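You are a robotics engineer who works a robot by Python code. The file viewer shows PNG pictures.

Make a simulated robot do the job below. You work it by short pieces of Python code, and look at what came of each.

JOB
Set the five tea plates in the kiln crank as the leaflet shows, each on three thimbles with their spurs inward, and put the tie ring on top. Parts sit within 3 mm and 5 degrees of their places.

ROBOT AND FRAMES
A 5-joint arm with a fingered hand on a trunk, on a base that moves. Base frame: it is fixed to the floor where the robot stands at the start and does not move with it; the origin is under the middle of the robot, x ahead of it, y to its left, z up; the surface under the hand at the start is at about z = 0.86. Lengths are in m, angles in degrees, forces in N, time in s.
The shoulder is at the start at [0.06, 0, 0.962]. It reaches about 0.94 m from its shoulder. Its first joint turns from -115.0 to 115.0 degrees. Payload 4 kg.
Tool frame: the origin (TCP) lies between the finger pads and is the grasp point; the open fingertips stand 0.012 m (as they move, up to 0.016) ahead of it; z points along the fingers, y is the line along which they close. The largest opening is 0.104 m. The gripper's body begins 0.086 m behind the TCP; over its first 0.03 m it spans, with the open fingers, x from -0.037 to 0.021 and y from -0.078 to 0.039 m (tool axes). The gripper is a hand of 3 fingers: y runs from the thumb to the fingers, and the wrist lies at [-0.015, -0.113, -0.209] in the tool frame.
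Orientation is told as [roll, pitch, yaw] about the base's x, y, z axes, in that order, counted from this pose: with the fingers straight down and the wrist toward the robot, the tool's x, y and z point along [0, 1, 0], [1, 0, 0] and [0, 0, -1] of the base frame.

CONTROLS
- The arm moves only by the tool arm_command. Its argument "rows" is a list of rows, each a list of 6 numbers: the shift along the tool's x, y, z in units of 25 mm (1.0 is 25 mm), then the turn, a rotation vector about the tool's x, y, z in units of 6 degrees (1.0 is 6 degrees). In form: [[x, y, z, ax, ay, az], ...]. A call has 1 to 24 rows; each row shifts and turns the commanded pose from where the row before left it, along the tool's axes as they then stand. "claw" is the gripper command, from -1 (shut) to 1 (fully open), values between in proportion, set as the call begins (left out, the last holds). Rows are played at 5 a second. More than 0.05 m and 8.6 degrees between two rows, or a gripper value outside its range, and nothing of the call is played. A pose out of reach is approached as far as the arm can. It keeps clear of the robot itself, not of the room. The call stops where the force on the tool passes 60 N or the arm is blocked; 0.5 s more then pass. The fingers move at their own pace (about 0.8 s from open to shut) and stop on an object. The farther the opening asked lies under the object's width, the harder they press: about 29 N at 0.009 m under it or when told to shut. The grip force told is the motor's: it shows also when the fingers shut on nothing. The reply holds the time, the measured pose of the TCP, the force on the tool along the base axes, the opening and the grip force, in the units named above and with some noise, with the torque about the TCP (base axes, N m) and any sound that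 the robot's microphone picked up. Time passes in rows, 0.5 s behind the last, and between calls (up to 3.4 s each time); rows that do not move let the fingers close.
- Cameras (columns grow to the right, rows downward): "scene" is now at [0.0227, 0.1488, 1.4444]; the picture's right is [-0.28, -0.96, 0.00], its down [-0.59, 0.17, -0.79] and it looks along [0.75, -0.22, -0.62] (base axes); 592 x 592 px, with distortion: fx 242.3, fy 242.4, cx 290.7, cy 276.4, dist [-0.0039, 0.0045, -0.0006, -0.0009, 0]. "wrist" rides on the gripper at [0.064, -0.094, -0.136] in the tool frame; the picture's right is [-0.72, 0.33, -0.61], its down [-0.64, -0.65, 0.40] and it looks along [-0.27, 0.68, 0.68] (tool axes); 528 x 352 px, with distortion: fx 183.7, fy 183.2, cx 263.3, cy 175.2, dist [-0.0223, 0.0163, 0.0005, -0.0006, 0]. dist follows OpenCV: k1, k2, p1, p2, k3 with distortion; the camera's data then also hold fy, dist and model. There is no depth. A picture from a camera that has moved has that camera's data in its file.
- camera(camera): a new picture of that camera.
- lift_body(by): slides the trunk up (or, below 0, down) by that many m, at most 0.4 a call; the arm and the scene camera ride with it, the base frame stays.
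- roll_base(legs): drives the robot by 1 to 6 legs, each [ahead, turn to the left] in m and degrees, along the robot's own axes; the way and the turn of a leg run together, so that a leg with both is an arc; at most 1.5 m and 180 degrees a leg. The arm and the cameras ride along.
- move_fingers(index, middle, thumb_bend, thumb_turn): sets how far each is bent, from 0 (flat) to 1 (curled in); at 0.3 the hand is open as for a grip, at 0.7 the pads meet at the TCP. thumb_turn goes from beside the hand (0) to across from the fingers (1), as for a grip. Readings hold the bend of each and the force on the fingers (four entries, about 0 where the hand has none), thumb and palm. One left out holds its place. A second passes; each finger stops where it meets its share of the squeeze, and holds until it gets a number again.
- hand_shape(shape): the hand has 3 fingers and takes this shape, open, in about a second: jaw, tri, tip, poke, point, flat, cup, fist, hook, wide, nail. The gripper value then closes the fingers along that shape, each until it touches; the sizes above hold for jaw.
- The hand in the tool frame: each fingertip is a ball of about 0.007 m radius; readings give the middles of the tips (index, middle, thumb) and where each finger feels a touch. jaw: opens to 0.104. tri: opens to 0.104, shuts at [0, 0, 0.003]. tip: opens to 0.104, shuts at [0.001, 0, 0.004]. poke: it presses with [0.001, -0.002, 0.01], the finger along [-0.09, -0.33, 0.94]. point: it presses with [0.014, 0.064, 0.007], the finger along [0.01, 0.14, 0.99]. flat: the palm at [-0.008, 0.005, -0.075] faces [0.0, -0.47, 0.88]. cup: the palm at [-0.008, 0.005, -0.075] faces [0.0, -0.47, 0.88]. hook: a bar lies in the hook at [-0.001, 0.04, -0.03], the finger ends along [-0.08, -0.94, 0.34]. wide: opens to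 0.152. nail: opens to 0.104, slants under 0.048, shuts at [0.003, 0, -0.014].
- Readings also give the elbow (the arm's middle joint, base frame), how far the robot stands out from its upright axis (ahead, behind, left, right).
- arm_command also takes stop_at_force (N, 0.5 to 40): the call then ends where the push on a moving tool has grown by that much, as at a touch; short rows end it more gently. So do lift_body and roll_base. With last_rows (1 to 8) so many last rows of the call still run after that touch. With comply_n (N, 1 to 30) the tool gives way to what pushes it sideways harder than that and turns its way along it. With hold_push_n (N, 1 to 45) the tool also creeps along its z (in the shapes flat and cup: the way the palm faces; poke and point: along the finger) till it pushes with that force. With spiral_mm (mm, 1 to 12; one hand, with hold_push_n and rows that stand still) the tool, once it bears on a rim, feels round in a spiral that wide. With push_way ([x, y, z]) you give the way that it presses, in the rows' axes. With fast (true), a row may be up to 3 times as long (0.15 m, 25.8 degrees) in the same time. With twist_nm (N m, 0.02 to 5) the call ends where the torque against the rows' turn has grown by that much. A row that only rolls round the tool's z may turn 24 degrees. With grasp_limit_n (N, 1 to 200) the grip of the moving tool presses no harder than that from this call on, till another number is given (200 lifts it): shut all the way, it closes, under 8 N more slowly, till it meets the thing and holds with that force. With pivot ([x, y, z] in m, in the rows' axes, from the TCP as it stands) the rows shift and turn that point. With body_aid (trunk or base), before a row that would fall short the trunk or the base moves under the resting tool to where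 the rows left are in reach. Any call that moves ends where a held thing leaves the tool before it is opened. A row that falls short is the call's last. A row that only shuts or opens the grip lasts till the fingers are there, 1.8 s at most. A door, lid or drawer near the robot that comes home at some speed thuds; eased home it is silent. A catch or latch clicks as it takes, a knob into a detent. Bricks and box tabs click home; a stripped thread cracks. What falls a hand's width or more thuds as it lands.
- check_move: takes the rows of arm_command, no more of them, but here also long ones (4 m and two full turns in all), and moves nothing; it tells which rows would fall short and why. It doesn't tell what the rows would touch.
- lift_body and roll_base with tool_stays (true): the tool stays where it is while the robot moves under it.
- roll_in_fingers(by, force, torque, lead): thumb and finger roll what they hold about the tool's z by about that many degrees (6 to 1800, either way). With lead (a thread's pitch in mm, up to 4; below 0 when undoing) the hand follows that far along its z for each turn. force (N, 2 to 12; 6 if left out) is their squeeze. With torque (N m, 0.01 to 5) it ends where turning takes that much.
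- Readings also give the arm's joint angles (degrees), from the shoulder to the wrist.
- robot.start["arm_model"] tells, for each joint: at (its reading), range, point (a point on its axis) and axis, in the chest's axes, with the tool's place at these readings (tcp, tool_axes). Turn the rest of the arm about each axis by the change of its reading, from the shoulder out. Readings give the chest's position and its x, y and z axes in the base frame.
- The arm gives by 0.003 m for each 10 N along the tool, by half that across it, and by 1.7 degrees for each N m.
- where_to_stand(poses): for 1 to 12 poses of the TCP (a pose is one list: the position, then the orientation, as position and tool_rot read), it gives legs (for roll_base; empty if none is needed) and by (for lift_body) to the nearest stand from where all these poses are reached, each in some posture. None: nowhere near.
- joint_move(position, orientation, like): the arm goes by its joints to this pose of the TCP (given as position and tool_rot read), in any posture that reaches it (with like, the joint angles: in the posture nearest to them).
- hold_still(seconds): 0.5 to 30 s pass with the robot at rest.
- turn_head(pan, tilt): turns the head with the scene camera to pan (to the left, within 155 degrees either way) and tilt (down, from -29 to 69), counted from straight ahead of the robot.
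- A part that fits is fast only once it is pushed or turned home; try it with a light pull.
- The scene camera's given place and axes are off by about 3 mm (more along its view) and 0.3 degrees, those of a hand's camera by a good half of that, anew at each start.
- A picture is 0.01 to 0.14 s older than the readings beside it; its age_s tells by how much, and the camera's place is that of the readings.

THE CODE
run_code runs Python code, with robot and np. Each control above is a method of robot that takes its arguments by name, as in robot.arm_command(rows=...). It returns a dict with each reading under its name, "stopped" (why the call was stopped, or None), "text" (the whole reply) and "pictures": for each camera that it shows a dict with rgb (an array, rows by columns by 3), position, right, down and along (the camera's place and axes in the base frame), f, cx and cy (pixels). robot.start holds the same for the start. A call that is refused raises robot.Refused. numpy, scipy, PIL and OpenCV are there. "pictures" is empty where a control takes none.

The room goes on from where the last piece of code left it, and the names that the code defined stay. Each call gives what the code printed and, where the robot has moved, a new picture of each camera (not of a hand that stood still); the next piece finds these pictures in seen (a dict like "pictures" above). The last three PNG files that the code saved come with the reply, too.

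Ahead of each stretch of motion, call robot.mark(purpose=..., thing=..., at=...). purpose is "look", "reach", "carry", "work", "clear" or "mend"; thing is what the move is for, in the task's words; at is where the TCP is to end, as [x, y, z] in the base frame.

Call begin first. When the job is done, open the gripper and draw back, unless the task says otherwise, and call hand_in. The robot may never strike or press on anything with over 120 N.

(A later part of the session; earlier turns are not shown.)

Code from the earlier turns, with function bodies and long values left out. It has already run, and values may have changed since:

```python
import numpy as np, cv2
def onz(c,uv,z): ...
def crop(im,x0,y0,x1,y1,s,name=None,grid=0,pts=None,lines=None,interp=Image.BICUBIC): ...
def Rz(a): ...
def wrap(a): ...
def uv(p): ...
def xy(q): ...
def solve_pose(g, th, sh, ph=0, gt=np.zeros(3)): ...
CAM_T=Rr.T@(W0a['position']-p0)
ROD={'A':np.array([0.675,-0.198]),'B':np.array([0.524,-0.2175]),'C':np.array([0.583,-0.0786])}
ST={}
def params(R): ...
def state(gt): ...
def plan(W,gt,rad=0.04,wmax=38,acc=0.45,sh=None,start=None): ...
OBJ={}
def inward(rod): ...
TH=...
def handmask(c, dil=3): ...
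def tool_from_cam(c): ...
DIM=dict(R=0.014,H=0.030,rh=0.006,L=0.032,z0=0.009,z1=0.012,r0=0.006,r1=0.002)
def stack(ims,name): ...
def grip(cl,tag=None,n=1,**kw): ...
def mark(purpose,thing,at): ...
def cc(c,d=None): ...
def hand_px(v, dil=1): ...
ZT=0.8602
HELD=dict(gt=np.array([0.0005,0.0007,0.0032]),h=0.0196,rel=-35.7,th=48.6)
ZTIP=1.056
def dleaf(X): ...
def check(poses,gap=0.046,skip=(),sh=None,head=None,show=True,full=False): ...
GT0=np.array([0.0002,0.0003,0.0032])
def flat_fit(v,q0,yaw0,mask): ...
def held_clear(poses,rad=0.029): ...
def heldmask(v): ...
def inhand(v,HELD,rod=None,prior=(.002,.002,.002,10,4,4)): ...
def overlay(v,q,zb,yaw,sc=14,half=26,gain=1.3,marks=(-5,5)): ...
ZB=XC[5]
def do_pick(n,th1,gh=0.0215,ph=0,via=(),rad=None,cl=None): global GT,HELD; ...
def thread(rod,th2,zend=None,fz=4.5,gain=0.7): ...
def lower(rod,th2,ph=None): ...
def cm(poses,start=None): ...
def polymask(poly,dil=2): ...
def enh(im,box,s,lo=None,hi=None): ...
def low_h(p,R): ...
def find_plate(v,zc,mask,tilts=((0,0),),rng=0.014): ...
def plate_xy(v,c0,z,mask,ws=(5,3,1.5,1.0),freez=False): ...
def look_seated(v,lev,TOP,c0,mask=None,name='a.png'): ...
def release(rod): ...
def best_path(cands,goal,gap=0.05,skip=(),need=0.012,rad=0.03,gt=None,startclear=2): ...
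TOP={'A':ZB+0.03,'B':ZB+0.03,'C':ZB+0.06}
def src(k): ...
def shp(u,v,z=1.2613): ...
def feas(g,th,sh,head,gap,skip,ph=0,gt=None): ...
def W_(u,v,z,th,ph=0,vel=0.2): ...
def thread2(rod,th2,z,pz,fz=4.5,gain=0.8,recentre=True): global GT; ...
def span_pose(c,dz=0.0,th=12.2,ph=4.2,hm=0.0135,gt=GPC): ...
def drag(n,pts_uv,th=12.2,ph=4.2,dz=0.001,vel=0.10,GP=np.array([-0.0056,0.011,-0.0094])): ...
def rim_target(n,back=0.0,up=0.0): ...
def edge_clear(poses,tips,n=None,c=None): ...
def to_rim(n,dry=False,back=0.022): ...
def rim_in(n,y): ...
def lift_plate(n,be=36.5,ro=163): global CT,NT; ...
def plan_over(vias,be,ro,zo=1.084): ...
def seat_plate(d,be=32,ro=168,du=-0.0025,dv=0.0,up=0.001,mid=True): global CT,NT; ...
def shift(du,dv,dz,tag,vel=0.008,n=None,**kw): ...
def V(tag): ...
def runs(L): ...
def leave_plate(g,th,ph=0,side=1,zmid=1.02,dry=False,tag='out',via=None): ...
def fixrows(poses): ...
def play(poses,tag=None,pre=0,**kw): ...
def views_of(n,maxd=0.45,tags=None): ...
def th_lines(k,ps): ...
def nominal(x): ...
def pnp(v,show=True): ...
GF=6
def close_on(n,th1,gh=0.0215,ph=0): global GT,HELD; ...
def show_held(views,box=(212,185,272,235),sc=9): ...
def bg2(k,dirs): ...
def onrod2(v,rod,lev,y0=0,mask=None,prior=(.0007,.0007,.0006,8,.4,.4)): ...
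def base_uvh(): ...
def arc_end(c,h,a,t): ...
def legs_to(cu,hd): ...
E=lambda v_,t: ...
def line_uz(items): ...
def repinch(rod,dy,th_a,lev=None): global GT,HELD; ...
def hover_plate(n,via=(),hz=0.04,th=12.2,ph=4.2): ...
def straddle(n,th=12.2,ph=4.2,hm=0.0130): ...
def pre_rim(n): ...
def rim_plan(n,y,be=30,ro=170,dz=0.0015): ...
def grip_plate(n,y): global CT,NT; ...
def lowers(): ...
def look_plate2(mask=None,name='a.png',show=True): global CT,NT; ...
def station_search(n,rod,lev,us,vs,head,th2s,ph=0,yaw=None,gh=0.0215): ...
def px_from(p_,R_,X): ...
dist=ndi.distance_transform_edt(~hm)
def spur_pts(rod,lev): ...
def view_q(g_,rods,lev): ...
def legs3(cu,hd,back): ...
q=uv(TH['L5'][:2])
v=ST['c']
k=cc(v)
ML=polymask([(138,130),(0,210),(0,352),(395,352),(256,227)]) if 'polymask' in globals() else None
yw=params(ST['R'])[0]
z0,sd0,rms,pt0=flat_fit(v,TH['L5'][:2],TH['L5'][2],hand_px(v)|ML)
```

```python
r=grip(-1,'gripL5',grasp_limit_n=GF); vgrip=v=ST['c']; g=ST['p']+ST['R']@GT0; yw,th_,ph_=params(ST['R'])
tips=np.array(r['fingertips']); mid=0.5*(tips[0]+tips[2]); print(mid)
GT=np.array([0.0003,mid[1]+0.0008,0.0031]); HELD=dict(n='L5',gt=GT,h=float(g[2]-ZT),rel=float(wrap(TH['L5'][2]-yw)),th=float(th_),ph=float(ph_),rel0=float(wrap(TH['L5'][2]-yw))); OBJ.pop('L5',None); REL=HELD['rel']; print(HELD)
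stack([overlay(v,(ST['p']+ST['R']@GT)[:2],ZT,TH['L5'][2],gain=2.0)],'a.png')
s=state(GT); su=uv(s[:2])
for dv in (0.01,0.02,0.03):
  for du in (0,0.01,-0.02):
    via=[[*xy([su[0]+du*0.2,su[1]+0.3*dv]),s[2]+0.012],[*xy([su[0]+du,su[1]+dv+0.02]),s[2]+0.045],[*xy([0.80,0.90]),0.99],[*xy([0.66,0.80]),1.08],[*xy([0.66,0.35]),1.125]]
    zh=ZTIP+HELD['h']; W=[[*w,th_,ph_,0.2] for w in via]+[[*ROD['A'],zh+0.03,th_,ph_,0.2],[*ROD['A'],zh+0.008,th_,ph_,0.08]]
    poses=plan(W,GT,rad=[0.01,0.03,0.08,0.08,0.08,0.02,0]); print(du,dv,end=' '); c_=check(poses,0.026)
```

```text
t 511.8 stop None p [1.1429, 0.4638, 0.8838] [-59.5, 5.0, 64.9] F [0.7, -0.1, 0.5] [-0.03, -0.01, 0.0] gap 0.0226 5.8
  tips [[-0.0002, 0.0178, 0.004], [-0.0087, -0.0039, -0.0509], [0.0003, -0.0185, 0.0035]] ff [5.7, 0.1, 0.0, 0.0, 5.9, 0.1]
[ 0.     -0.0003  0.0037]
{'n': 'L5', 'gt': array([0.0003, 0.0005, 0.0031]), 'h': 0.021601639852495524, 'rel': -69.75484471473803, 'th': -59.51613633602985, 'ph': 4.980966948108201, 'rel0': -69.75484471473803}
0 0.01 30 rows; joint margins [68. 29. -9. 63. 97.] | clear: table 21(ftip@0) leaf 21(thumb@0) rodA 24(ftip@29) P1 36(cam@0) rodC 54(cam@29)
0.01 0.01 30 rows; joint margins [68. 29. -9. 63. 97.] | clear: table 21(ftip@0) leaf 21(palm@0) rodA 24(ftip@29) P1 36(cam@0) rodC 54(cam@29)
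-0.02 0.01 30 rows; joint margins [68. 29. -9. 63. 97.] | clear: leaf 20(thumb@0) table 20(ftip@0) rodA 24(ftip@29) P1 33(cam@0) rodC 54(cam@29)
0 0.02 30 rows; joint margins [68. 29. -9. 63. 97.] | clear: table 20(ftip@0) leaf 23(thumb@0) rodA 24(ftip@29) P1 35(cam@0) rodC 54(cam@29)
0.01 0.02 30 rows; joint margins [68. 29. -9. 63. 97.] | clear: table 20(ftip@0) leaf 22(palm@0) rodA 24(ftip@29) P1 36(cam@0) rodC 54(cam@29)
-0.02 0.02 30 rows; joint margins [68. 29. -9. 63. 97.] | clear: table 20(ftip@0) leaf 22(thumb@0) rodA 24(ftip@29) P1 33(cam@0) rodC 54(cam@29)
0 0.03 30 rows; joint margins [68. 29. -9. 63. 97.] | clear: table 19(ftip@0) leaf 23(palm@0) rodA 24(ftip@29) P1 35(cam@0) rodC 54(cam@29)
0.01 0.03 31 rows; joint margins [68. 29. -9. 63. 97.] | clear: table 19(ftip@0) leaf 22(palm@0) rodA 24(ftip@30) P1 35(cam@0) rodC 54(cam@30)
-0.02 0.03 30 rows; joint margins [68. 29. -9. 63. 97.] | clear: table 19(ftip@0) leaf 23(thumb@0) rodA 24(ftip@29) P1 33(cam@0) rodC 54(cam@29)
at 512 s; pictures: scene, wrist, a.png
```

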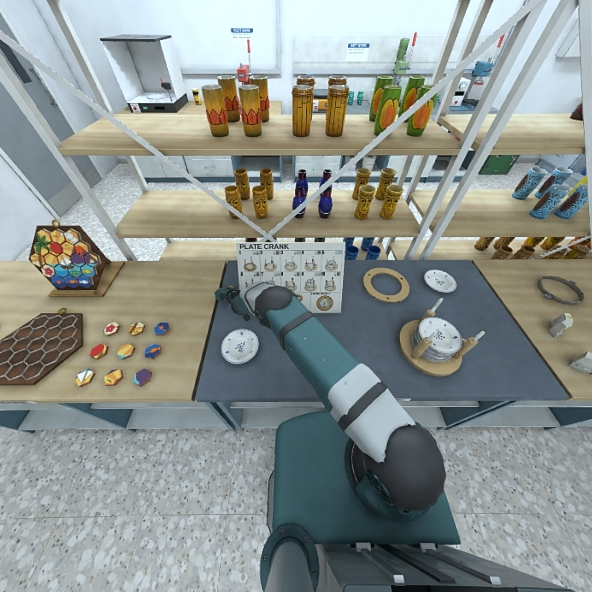

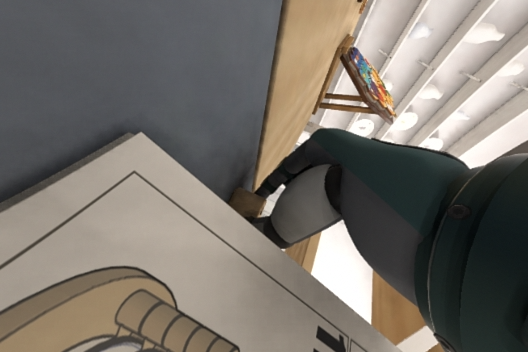

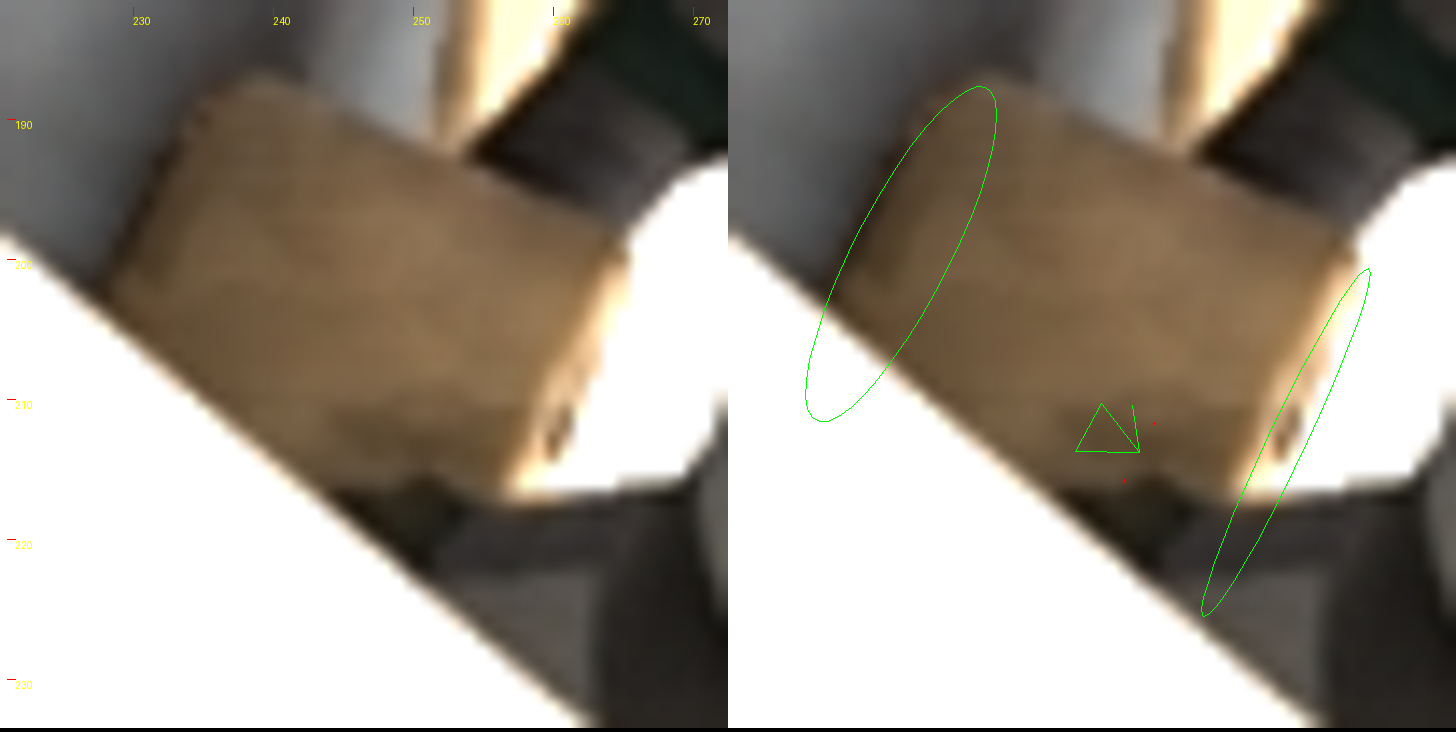

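```python
def carry2(rod,via,rads,vels,dry=False,use=None):
    th,ph=HELD['th'],HELD['ph']; q=ROD[rod]; zh=ZTIP+HELD['h']
    W=[[*w,th,ph,ve] for w,ve in zip(via,vels)]+[[*q,zh+0.03,th,ph,0.22],[*q,zh+0.008,th,ph,0.08]]
    poses=plan(W,GT,rad=list(rads)+[0.02,0]); c_=check(poses,0.026); hc=held_clear(poses); print('held',hc)
    if dry: return poses
    assert c_[0]>0.004 and c_[1]>0.5 and hc[0]>0.008
    mark('carry','thimble',np.r_[q,ZB+0.03*ST['lev']+HELD['h']+0.003]); play(poses,'over'+rod)
    v=ST['c']; v['use']=[n for n in('ring','P5') if n in OBJ]; v['mask']=handmask(v,4)|heldmask(v); M=pnp(v)
    z,pt,pz=inhand(v,HELD); print('bottom-rod mm',((np.array(pz[:2])-q)*1000).round(1),'state-rod',((state(GT)[:2]-q)*1000).round(1),state(GT)[2])
    stack([pt.show(),np.array(crop(v['rgb'],0,0,400,352,2,pts=np.vstack([e[ok] for e,n,ok in M])))],'a.png'); return z,pz
via=[[*xy([su[0],su[1]+0.006]),s[2]+0.012],[*xy([su[0],su[1]+0.04]),s[2]+0.045],[*xy([0.80,0.90]),1.0],[*xy([0.72,0.76]),1.08],[*xy([0.765,0.45]),1.11],[*xy([0.73,0.2]),1.118]]
args=('A',via,[0.01,0.03,0.08,0.08,0.1,0.06],[0.08,0.12,0.2,0.22,0.24,0.24])
poses=carry2(*args,dry=True); cm(poses)
```

```text
27 rows; joint margins [70. 39.  8. 71. 97.] | clear: table 20(ftip@0) leaf 22(thumb@0) rodA 24(ftip@26) P1 35(cam@0) rodC 54(cam@26)
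held (0.0305, 'rodA', 24)
every row is in reach
fingertips at the last pose, as now bent (base frame): [[0.691, -0.204, 1.085], [0.676, -0.159, 1.121], [0.655, -0.2, 1.088]]
at 512 s; pictures: scene, wrist
```

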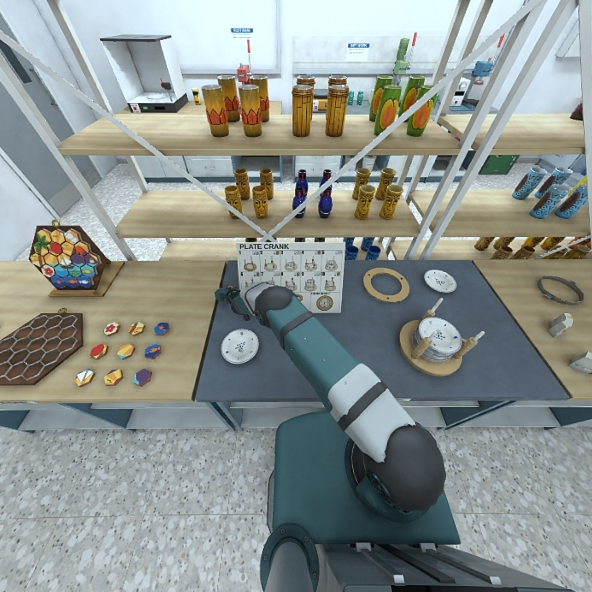

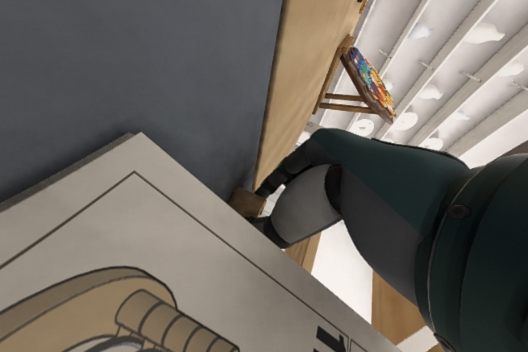

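```python
z,pz=carry2(*args); show_held([vgrip,ST['c']])
```

```text
27 rows; joint margins [70. 39.  8. 71. 97.] | clear: table 20(ftip@0) leaf 22(thumb@0) rodA 24(ftip@26) P1 35(cam@0) rodC 54(cam@26)
held (0.0305, 'rodA', 24)
t 515.1 F [0.4, 0.3, -1.3] gap 0.0214 6.0  {'stops so far': 1}
t 518.1 F [-1.0, -0.1, -0.4] gap 0.0213 6.0  {'stops so far': 1}
  err mm [ 1.4 -0.8  0.7] deg [ 0.02 -0.16  0.11]
pnp [-1.2  0.3  0.6 -1.   0.5  0.5] [(231, 0.26)]
in tool [ 0.0003  0.0013 -0.0022] rel -69.8 +- 12.0 yaw -75.7 tilt [-10.4  -3. ] rms 5.2
bottom-rod mm [2.9 0. ] state-rod [ 0.2 -0.5] 1.08691850151244
at 518 s; pictures: scene, wrist, a.png, b.png
```

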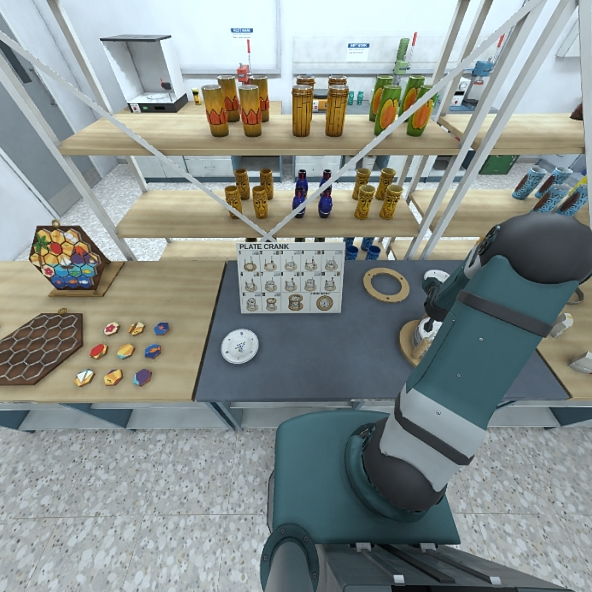

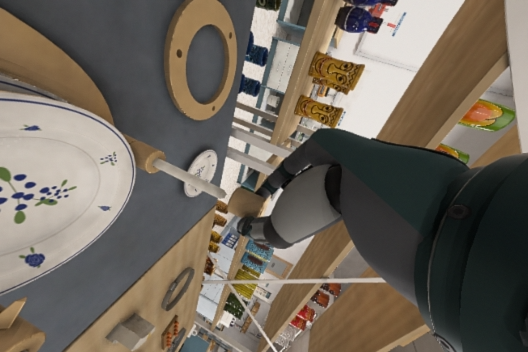

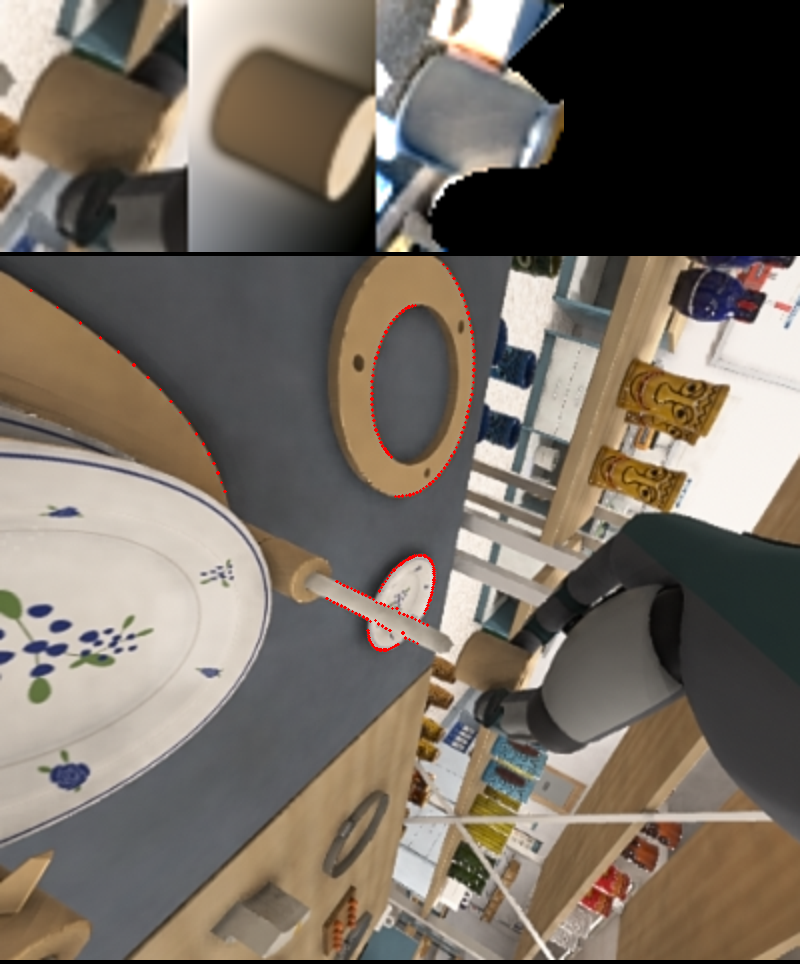

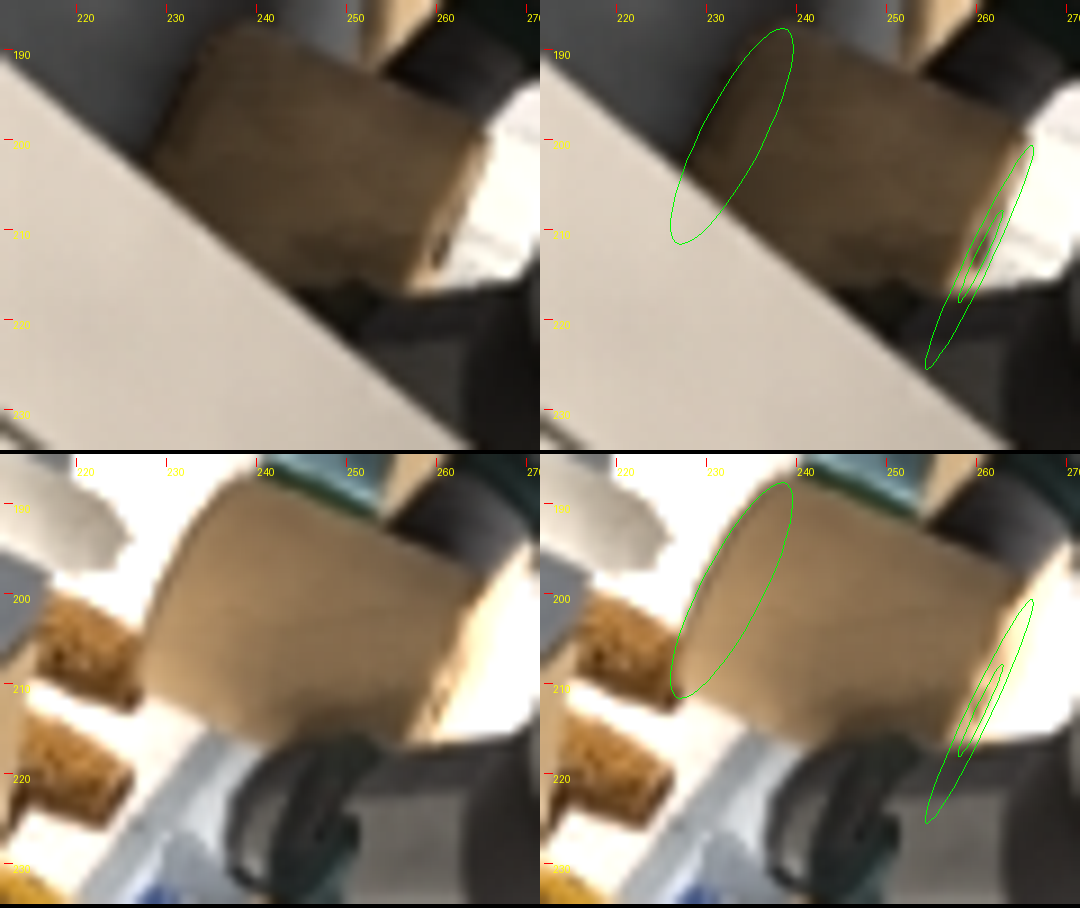

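```python
GT=HELD['gt']=np.array([0.0003,0.0009,0.0031]); q=ROD['A']; th,ph=HELD['th'],HELD['ph']; s=state(GT); print(((s[:2]-q)*1000).round(1),s[2:])
top=DIM['H']-HELD['h']; z1=ZTIP-top-0.005
for t2 in (40,43,46):
    poses=plan([[*q,ZTIP+HELD['h']+0.003,th,ph,0.03],[*q,z1,th,ph,0.025],[*q,z1-0.008,t2,ph,0.025],[*q,ZB+0.09+HELD['h'],t2,ph,0.05]],GT,rad=[0.003,0.006,0.003,0],wmax=25)
    c_=check(poses,0.026,skip=['sA']); print(t2,'spur',round(float(wrap(params(poses[-1][1])[0]+REL-inward('A'))),1))
```

```text
[ 0.7 -0.5] [  1.0869 -59.5406   4.8424]
44 rows; joint margins [70. 50. 21. 69. 97.] | clear: rodA 6(ftip@39) rodC 19(flange@43) pl 26(ftip@43) rodB 50(palm@42) sB 52(palm@43)
40 spur 25.6
45 rows; joint margins [70. 50. 21. 69. 97.] | clear: rodA 6(ftip@40) rodC 11(flange@44) pl 26(ftip@44) rodB 47(palm@42) sB 48(palm@44)
43 spur 24.0
45 rows; joint margins [70. 50. 21. 69. 97.] | clear: rodC 4(flange@44) rodA 6(ftip@40) pl 26(ftip@44) sB 44(palm@44) rodB 45(palm@42)
46 spur 22.6
at 518 s; pictures: none, as the robot has not moved
```

```python
z=thread('A',43)
```

```text
41 rows; joint margins [70. 50. 21. 69. 97.] | clear: rodA 14(mid@29) rodC 31(cam@8) rodB 51(palm@40) sC 61(cam@8) pl 65(ftip@40)
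t 523.0 F [-1.5, -2.7, -0.7] gap 0.0212 5.3  {'stops so far': 1}
t 527.4 F [-2.61, 0.51, 0.73] gap 0.0219 6.1  {'stops so far': 1}
  err mm [ 0.   0.1 -0.4] deg [0.09 0.04 0.12]
pnp [-0.5 -0.4  0.1  0.8 -0.5 -1.1] [(218, 0.34)]
state-rod [-0.3 -0.4] [ 1.0345 42.9471  5.1058] ff [6.1, 0.0, 0.0, 0.0, 6.4, 0.0] yaw err by rel 24.1
in tool [0.0015 0.0004 0.0028] rel -66.8 +- 1.1 yaw -175.3 tilt [1.3 1. ] rms 2.57
yaw err 27.0 off [ 0.4 -0.2]
at 527 s; pictures: scene, wrist, a.png
```

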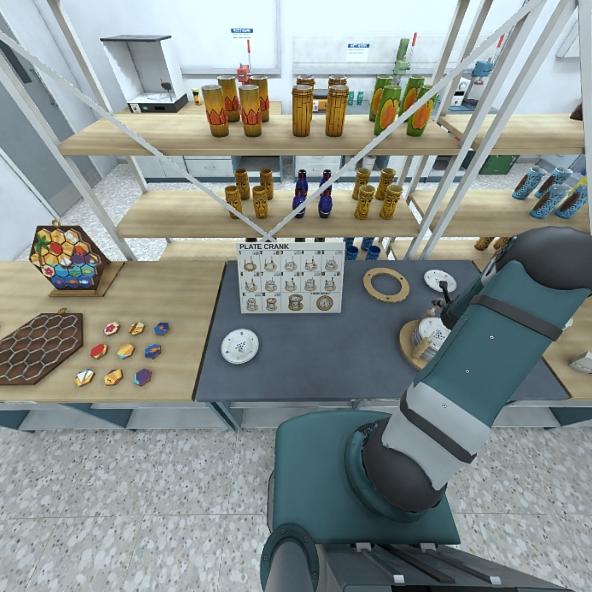

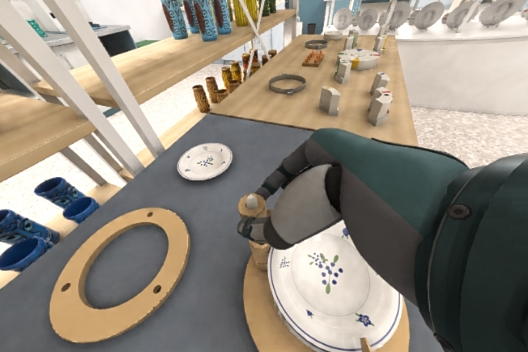

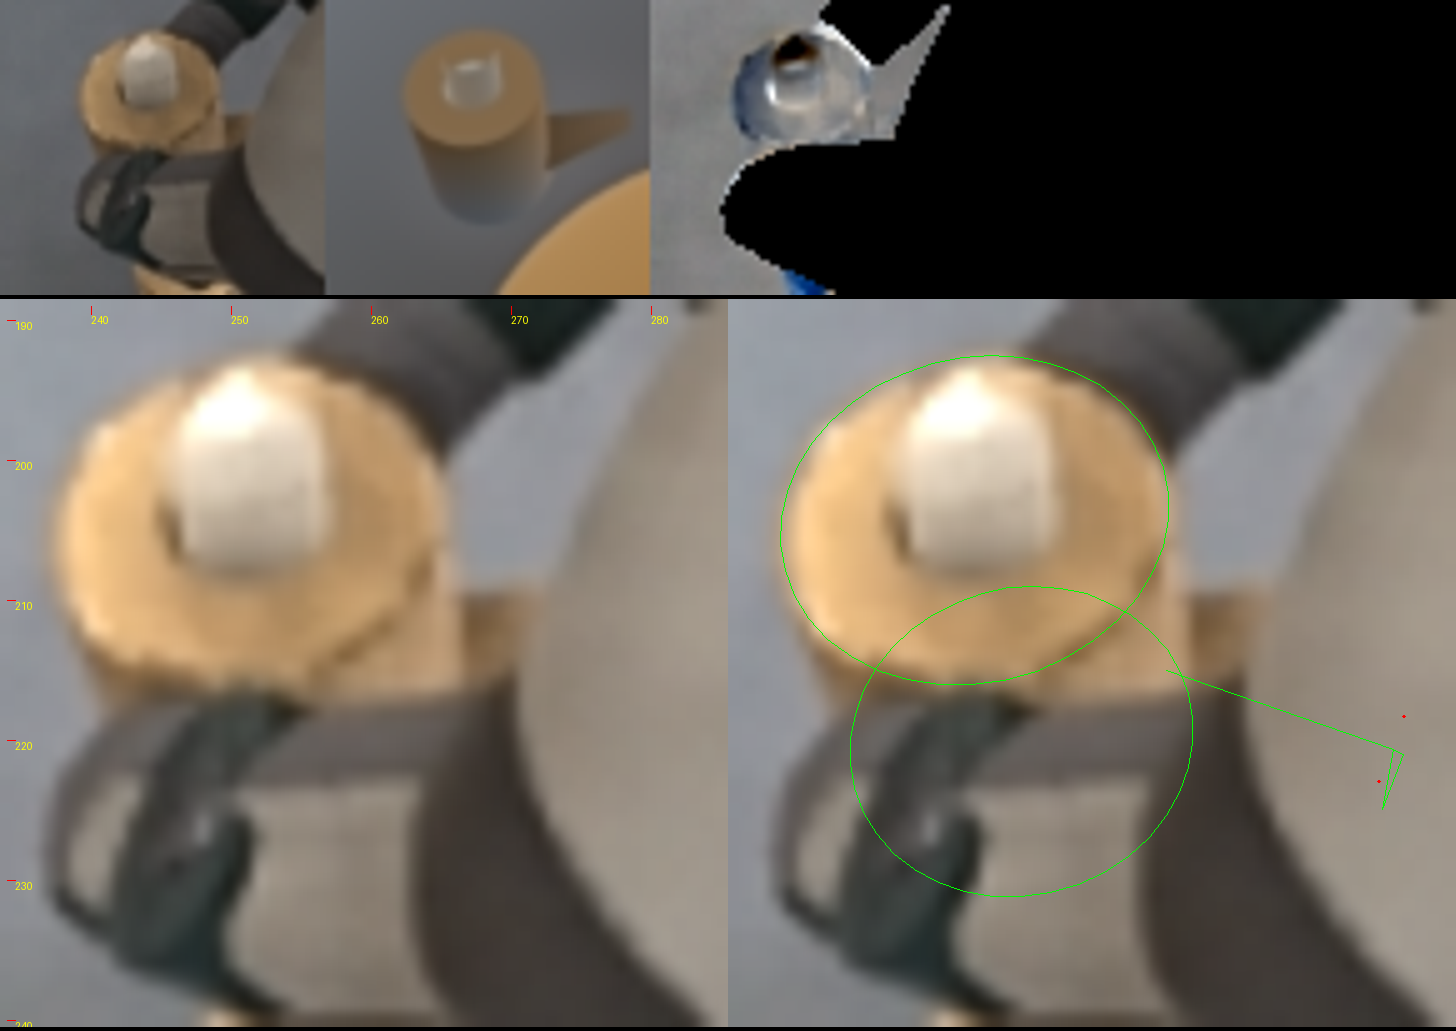

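```python
z=lower('A',43)
for ph_ in (0,5):
  for t in (10,12,14,16,18,40,42,44):
    print(ph_,t,feas([*ROD['A'],ZB+0.09+0.0235],t,ST['sh'],ST['head'],0.046,['sA'],ph=ph_))
```

```text
4 rows; joint margins [ 70.  57.  26.  81. 110.] | clear: rodC 17(flange@3) rodA 20(thumb@0) pl 31(ftip@3) rodB 47(palm@2) sB 51(palm@3)
t 528.6 F [-5.9, 0.4, 0.9] gap 0.0223 5.6  {'stops so far': 1}
  err mm [0.2 0.4 0.9] deg [0.22 0.01 0.21]
t 530.1 F [-2.6, 0.3, 0.6] gap 0.0225 5.8 STOP stopped in row 5: the force on the tool changed by as much as was aske {'stops so far': 1}
  err mm [-0.6 -0.6  4.8] deg [-0.19 -0.03 -0.14]
pnp [ 0.4  0.3 -0.3  2.3  0.6 -1.1] [(222, 0.31)]
seat: state-rod [-0.2 -0.3] z-zs mm -0.5 [43.0156  4.9218] yaw err by rel 24.1
A off mm [0.4 0. ] zb 0.9729 yaw err 18.4 +- 1.8 tilt [0.1 0.3] rms 2.42
0 10 (np.float64(0.0023034102483009394), 'rodA:mid', np.float64(-53.064000979561044))
0 12 (np.float64(0.003646994082518869), 'rodA:mid', np.float64(-55.67534314723787))
0 14 (np.float64(0.0049702283137795945), 'rodA:mid', np.float64(-58.201603832648814))
0 16 (np.float64(0.006271275568508509), 'rodA:mid', np.float64(-60.63511492429963))
0 18 (np.float64(0.007548383182155066), 'rodA:mid', np.float64(-62.97008975838554))
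0 40 (np.float64(0.013795391830203813), 'rodC:flange', np.float64(-81.91772559407224))
0 42 (np.float64(0.009088552171278873), 'rodC:flange', np.float64(-83.08479903560823))
0 44 (np.float64(0.004346842081346662), 'rodC:flange', np.float64(-84.17458914553956))
5 10 (np.float64(0.0029948512368491113), 'rodA:mid', np.float64(-54.83305095317286))
5 12 (np.float64(0.004273467828336068), 'rodA:mid', np.float64(-57.72174700443114))
5 14 (np.float64(0.005540134813555057), 'rodA:mid', np.float64(-60.491105465987275))
5 16 (np.float64(0.006791408269264955), 'rodA:mid', np.float64(-63.13235808490904))
5 18 (np.float64(0.008024313703421269), 'rodA:mid', np.float64(-65.63978046993216))
5 40 (np.float64(0.016590472590025822), 'rodA:ftip', np.float64(-84.73434885167549))
5 42 (np.float64(0.015957074172391096), 'rodC:flange', np.float64(-85.8183687259882))
5 44 (np.float64(0.011028014376160154), 'rodC:flange', np.float64(-86.81756987054999))
at 530 s; pictures: scene, wrist, a.png
```

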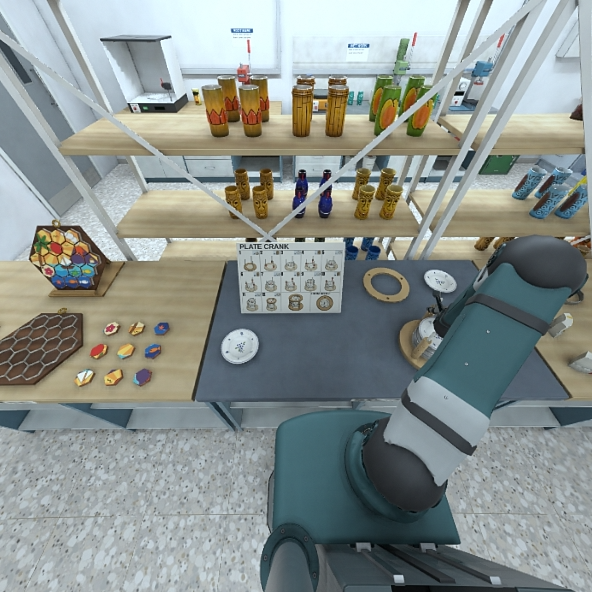

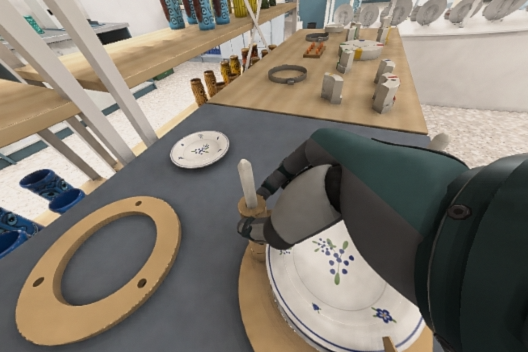

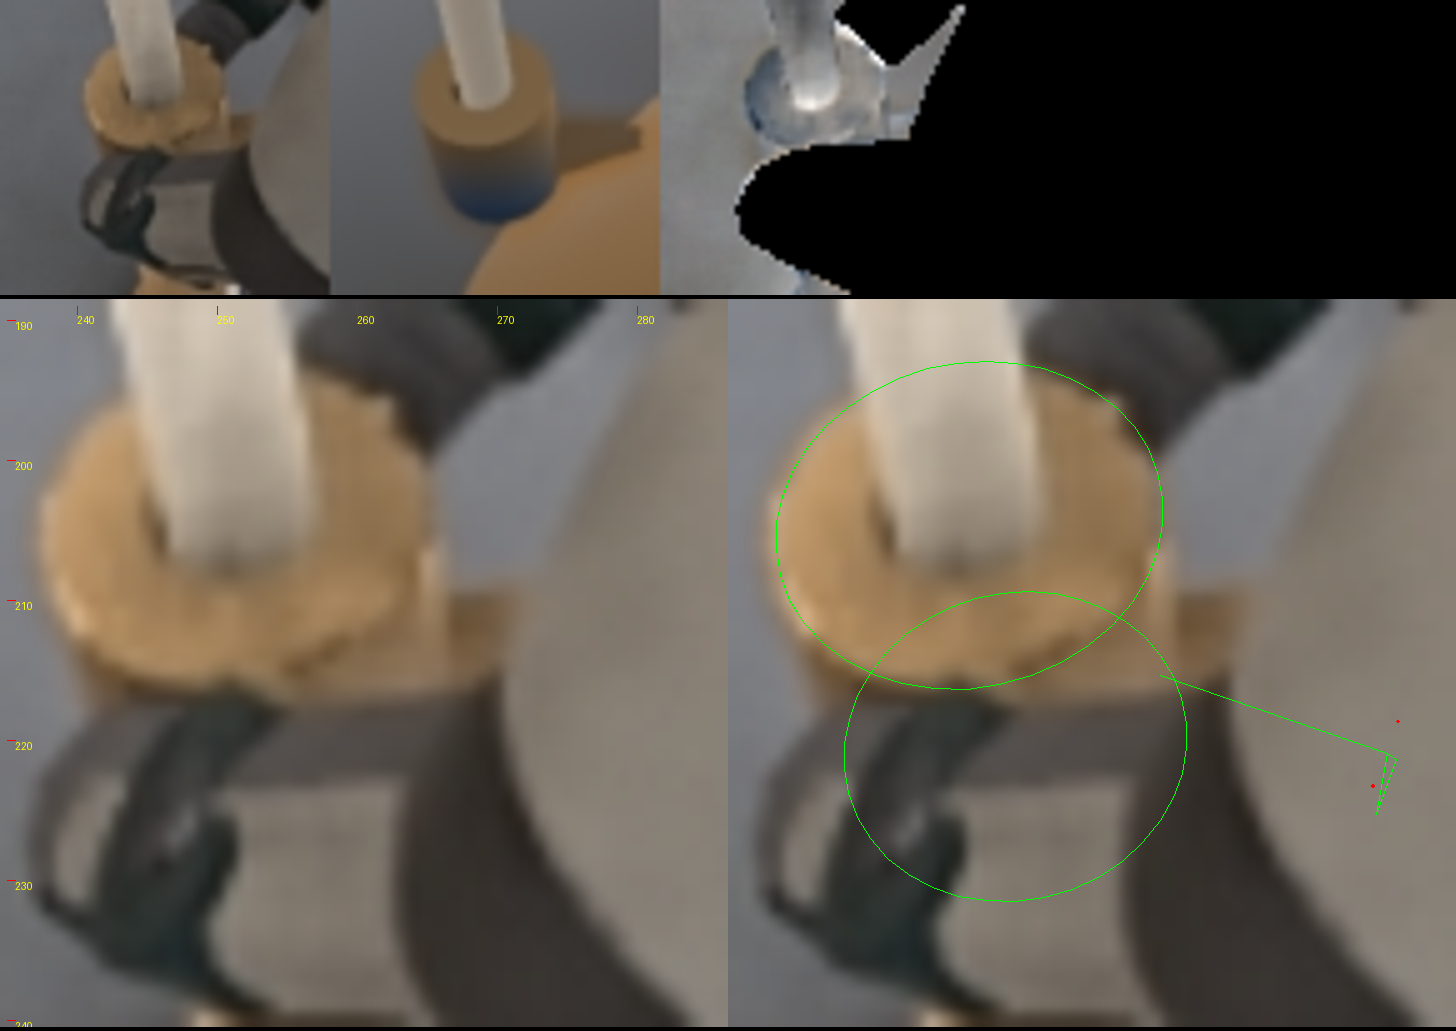

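```python
release('A'); TOP['A']=ZB+0.12
q=ROD['A']; zg=ZB+0.09+0.023
mv=plan([[*q,zg,14.5,5,0.05]],GT0,wmax=25); c_=check(mv,0.05,skip=['sA']); assert c_[0]>0.004
mark('reach','thimble',mv[-1][0]); r=play(mv+[mv[-1]],'reA3',stop_at_force=4); print(r['stopped'],r['finger forces'],r.get('touch'))
v=ST['c']; v['use']=['ring','P5']; v['mask']=handmask(v,4); pnp(v)
p_,R_=tool_from_cam(v); off=Rz(-params(R_)[0])[:2,:2]@((p_+R_@GT0)[:2]-q); print('pinch-rod along/across mm',(off*1000).round(1),(p_+R_@GT0)[2]-ZB-0.09)
zf,pt=onrod2(v,'A',3,y0=25); stack([pt.show(),overlay(v,q,ZB+0.09,inward('A')+25)],'a.png')
```

```text
gap 0.0493 [0.0, 0.0, 0.1, 0.0, 0.1, 0.0]
10 rows; joint margins [ 71.  59.  28.  82. 112.] | clear: rodA 6(mid@9) rodC 14(flange@0) pl 27(ftip@0) rodB 49(palm@0) sB 49(palm@0)
t 534.0 F [-0.6, -0.5, 0.1] gap 0.0495 0.0  {'stops so far': 1}
  err mm [1.1 0.5 0.7] deg [-0.14 -0.04  0.28]
None [0.0, 0.0, 0.0, 0.0, 0.0, 0.1] None
pnp [-0.6  0.4  0.3  1.2  0.9 -2.2] [(217, 0.42)]
pinch-rod along/across mm [-0.9  0.6] 0.023999398961661228
reA3 A off [0.2 0.2] dz 0.2 yaw err 30.5 +- 0.8 [0.6 0.2] 3.0
at 534 s; pictures: scene, wrist, a.png
```

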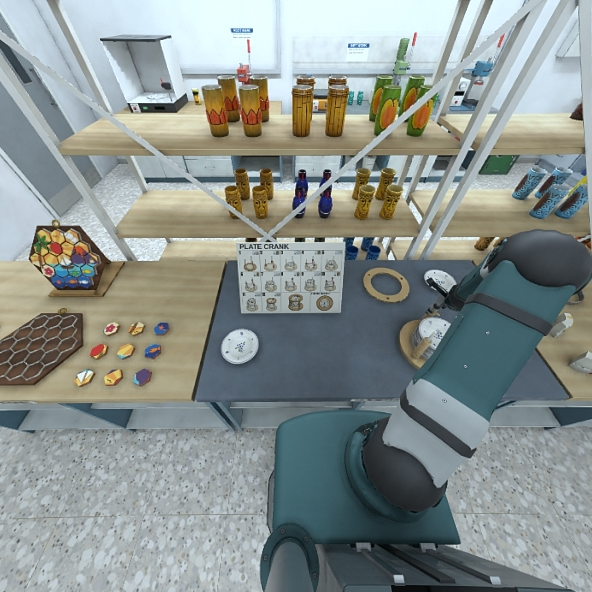

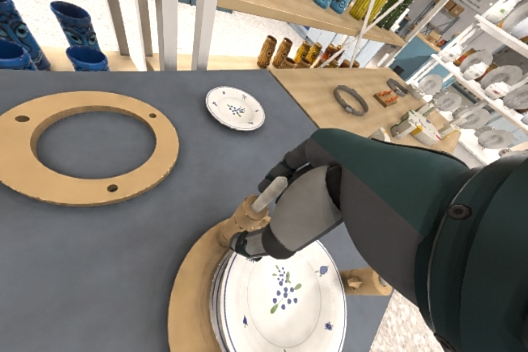

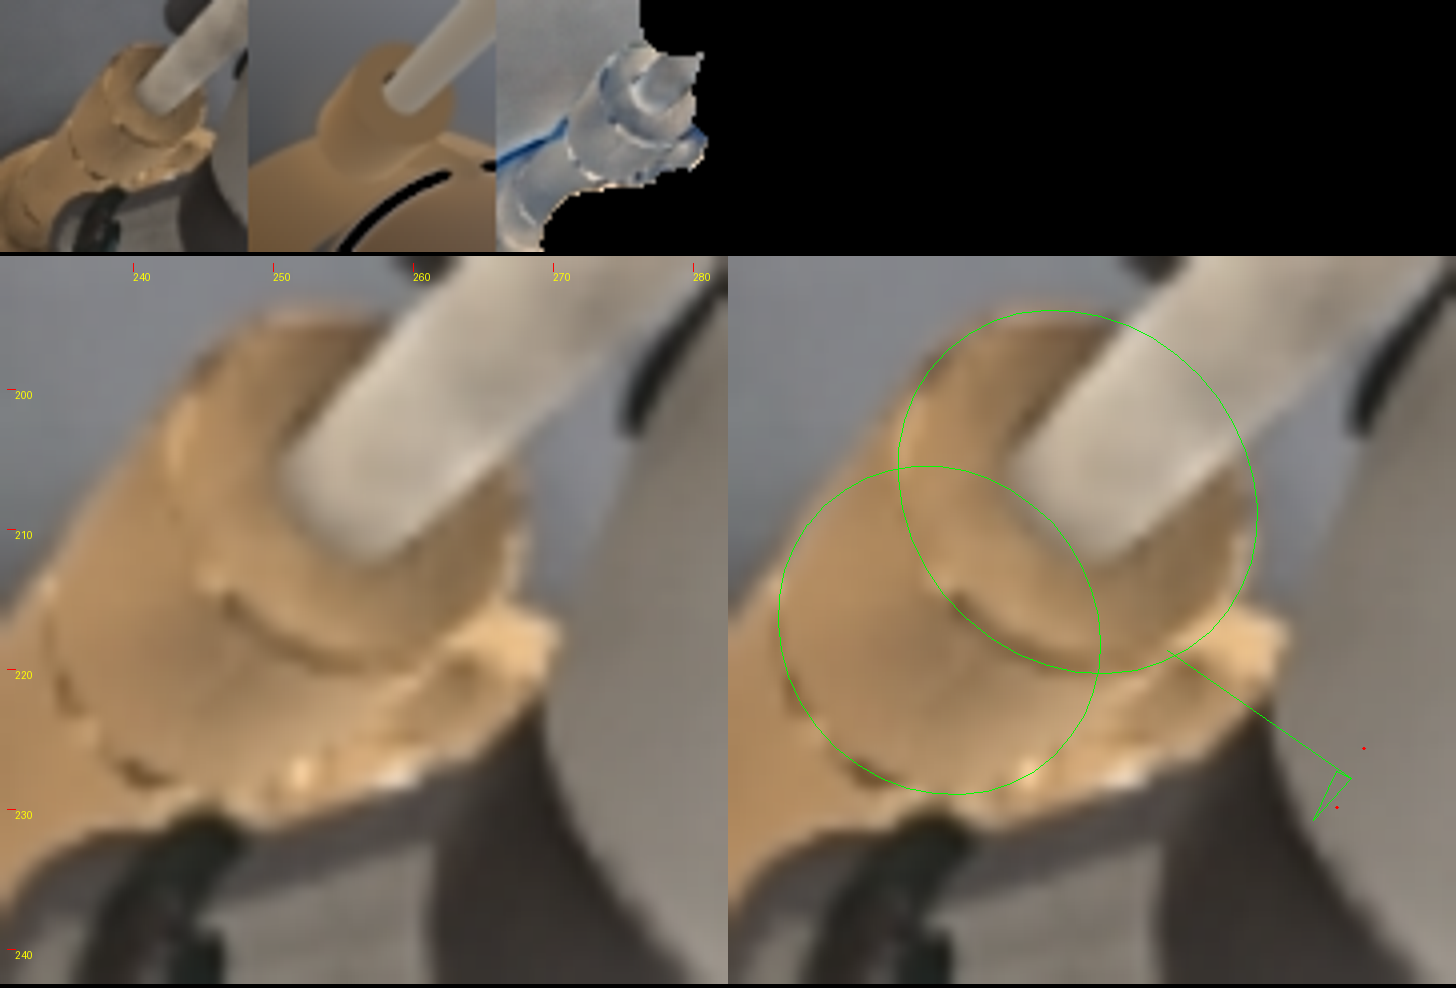

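```python
mark('work','thimble',ST['p'])
grip(-1,'regripA3',grasp_limit_n=5); yw=params(ST['R'])[0]; s=state(GT0); GT=ST['R'].T@(np.r_[q,s[2]]-ST['p']); print(GT)
poses=plan([[*q,s[2],44.5,5,0.02]],GT,wmax=18); c_=check(poses,0.026,skip=['sA']); assert c_[0]>0.003
r=play(poses+[poses[-1]],'turnA3'); print('turned',round(params(ST['R'])[0]-yw,1),r['finger forces'],r['fingertips'])
v=ST['c']; v['use']=['ring','P5']; v['mask']=handmask(v,4); pnp(v)
stack([overlay(v,q,ZB+0.09,inward('A'))],'a.png')
```

```text
t 536.5 stop None p [0.6723, -0.2011, 0.999] [14.7, 4.8, -83.0] F [0.9, -1.4, 0.4] [-0.01, -0.03, 0.0] gap 0.0205 5.6
  tips [[-0.0002, 0.0184, 0.0042], [-0.0087, -0.0035, -0.0561], [0.0002, -0.019, 0.0026]] ff [6.8, 0.0, 0.0, 0.1, 4.6, 0.0]
[-0.0011  0.0004  0.0028]
13 rows; joint margins [ 71.  59.  27.  79. 109.] | clear: rodA 5(mid@0) rodC 11(flange@12) pl 28(ttip@0) rodB 47(palm@12) sB 48(palm@12)
t 539.8 F [-0.2, -0.6, 1.9] gap 0.0205 4.6  {'stops so far': 1}
  err mm [-0.8  0.7 -1.2] deg [-0.04  0.02 -0.02]
turned -26.1 [5.8, 0.0, 0.0, 0.0, 5.2, 0.1] [[0.0005, 0.0167, 0.0037], [-0.0087, -0.0035, -0.0561], [0.0002, -0.019, 0.0026]]
pnp [-0.3 -0.4  0.1  0.8  0.5 -1.5] [(228, 0.24)]
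at 540 s; pictures: scene, wrist, a.png
```

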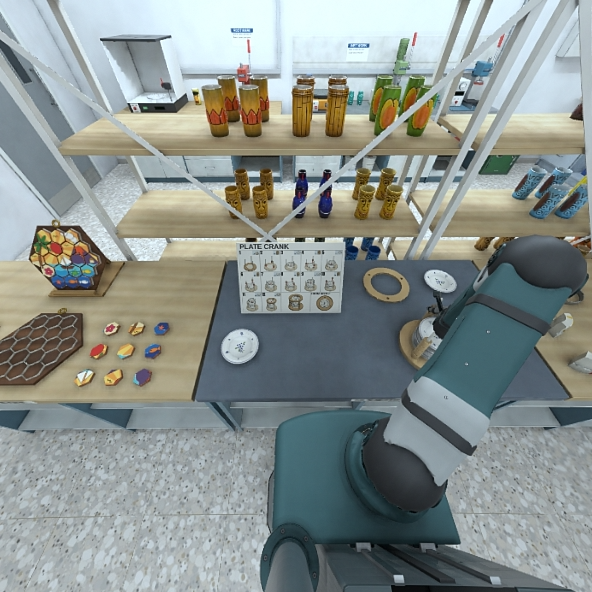

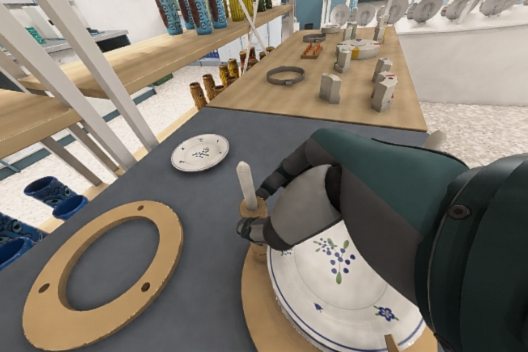

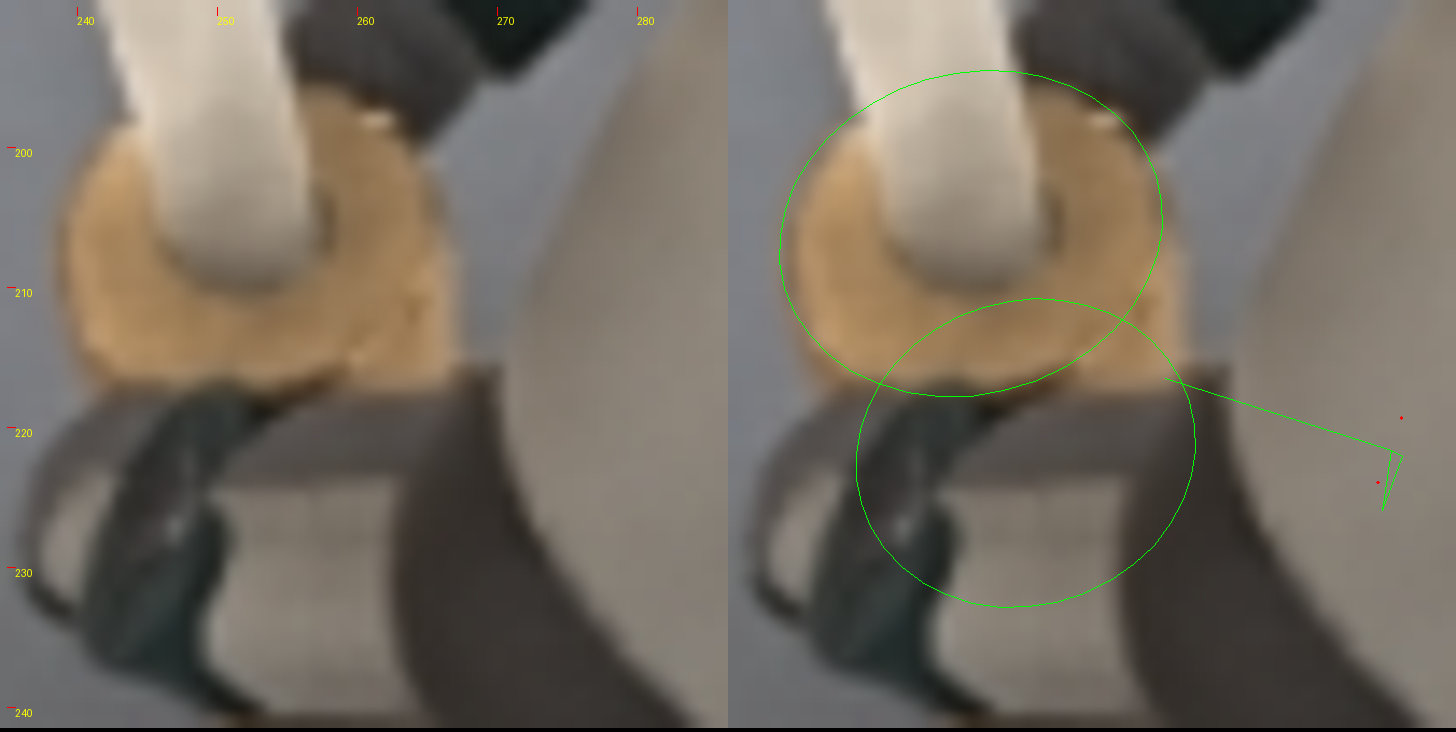

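```python
release('A'); v=ST['c']; v['use']=['ring','P5']; v['mask']=handmask(v,4); pnp(v)
zf,pt=onrod2(v,'A',3,y0=2); stack([pt.show(),overlay(v,q,ZB+0.09,inward('A'))],'a.png')
qa=uv(ROD['A'])
def view_q2(g_,rod,lev):
    p_,R_,yw,al=solve_pose(np.r_[xy(g_[:2]),g_[2]],g_[3],ST['sh'],g_[4] if len(g_)>4 else 0,GT0); X=spur_pts(rod,lev); P2=px_from(p_,R_,X); dd=X[0]-(p_+R_@CAM_T)
    return P2.round(0).tolist(),[round(float(dist[int(np.clip(q[1],0,351)),int(np.clip(q[0],0,527))])) for q in P2],'az',round(np.degrees(np.arctan2(*uv(dd[:2])[::-1]))),'dep',round(np.degrees(np.arcsin(-dd[2]/np.linalg.norm(dd)))),round(np.linalg.norm(dd),3),feas([*xy(g_[:2]),g_[2]],g_[3],ST['sh'],ST['head'],0.05,[])[:2]
for g_ in ([0.70,0.04,1.085,20],[0.68,0.04,1.085,10],[0.67,0.05,1.085,0],[0.68,0.066,1.085,-10],[0.66,0.066,1.085,-10],[0.70,0.066,1.085,-15],[0.72,0.066,1.085,-15],[0.72,0.1,1.085,-15],[0.74,0.12,1.085,-10]):
    print(g_,view_q2(g_,'A',3))
```

```text
gap 0.0501 [0.0, 0.0, 0.1, 0.1, 0.0, 0.0]
pnp [-0.3 -0.3  0.1  0.8  0.5 -1.5] [(238, 0.25)]
relA3 A off [0.2 0.6] dz -0.4 yaw err 11.2 +- 0.9 [0.1 0.1] 1.9
[0.7, 0.04, 1.085, 20] ([[222.0, 254.0], [235.0, 276.0]], [6, 12], 'az', -70, 'dep', 73, np.float64(0.246), (np.float64(0.021878094346208063), 'rodA:ttip'))
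[0.68, 0.04, 1.085, 10] ([[202.0, 229.0], [209.0, 254.0]], [27, 19], 'az', -62, 'dep', 70, np.float64(0.246), (np.float64(0.03482756408635622), 'rodA:ttip'))
[0.67, 0.05, 1.085, 0] ([[202.0, 207.0], [201.0, 232.0]], [37, 26], 'az', -59, 'dep', 63, np.float64(0.248), (np.float64(0.03576316545219847), 'rodA:ftip'))
[0.68, 0.066, 1.085, -10] ([[211.0, 207.0], [201.0, 231.0]], [33, 27], 'az', -61, 'dep', 57, np.float64(0.25), (np.float64(0.023705650987721046), 'rodA:ftip'))
[0.66, 0.066, 1.085, -10] ([[213.0, 192.0], [204.0, 215.0]], [41, 31], 'az', -55, 'dep', 55, np.float64(0.255), (np.float64(0.02393204727200813), 'rodA:ftip'))
[0.7, 0.066, 1.085, -15] ([[204.0, 219.0], [190.0, 243.0]], [29, 37], 'az', -65, 'dep', 56, np.float64(0.242), (np.float64(0.03091950489093432), 'rodA:ttip'))
[0.72, 0.066, 1.085, -15] ([[199.0, 235.0], [183.0, 261.0]], [28, 45], 'az', -71, 'dep', 57, np.float64(0.238), (np.float64(0.022398869940813936), 'rodA:ttip'))
[0.72, 0.1, 1.085, -15] ([[220.0, 244.0], [205.0, 268.0]], [7, 26], 'az', -73, 'dep', 52, np.float64(0.256), (np.float64(0.04018297653558529), 'rodA:ttip'))
[0.74, 0.12, 1.085, -10] ([[235.0, 265.0], [224.0, 290.0]], [1, 29], 'az', -83, 'dep', 51, np.float64(0.268), (np.float64(0.05893741062577499), 'rodA:ttip'))
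at 541 s; pictures: scene, wrist, a.png
```

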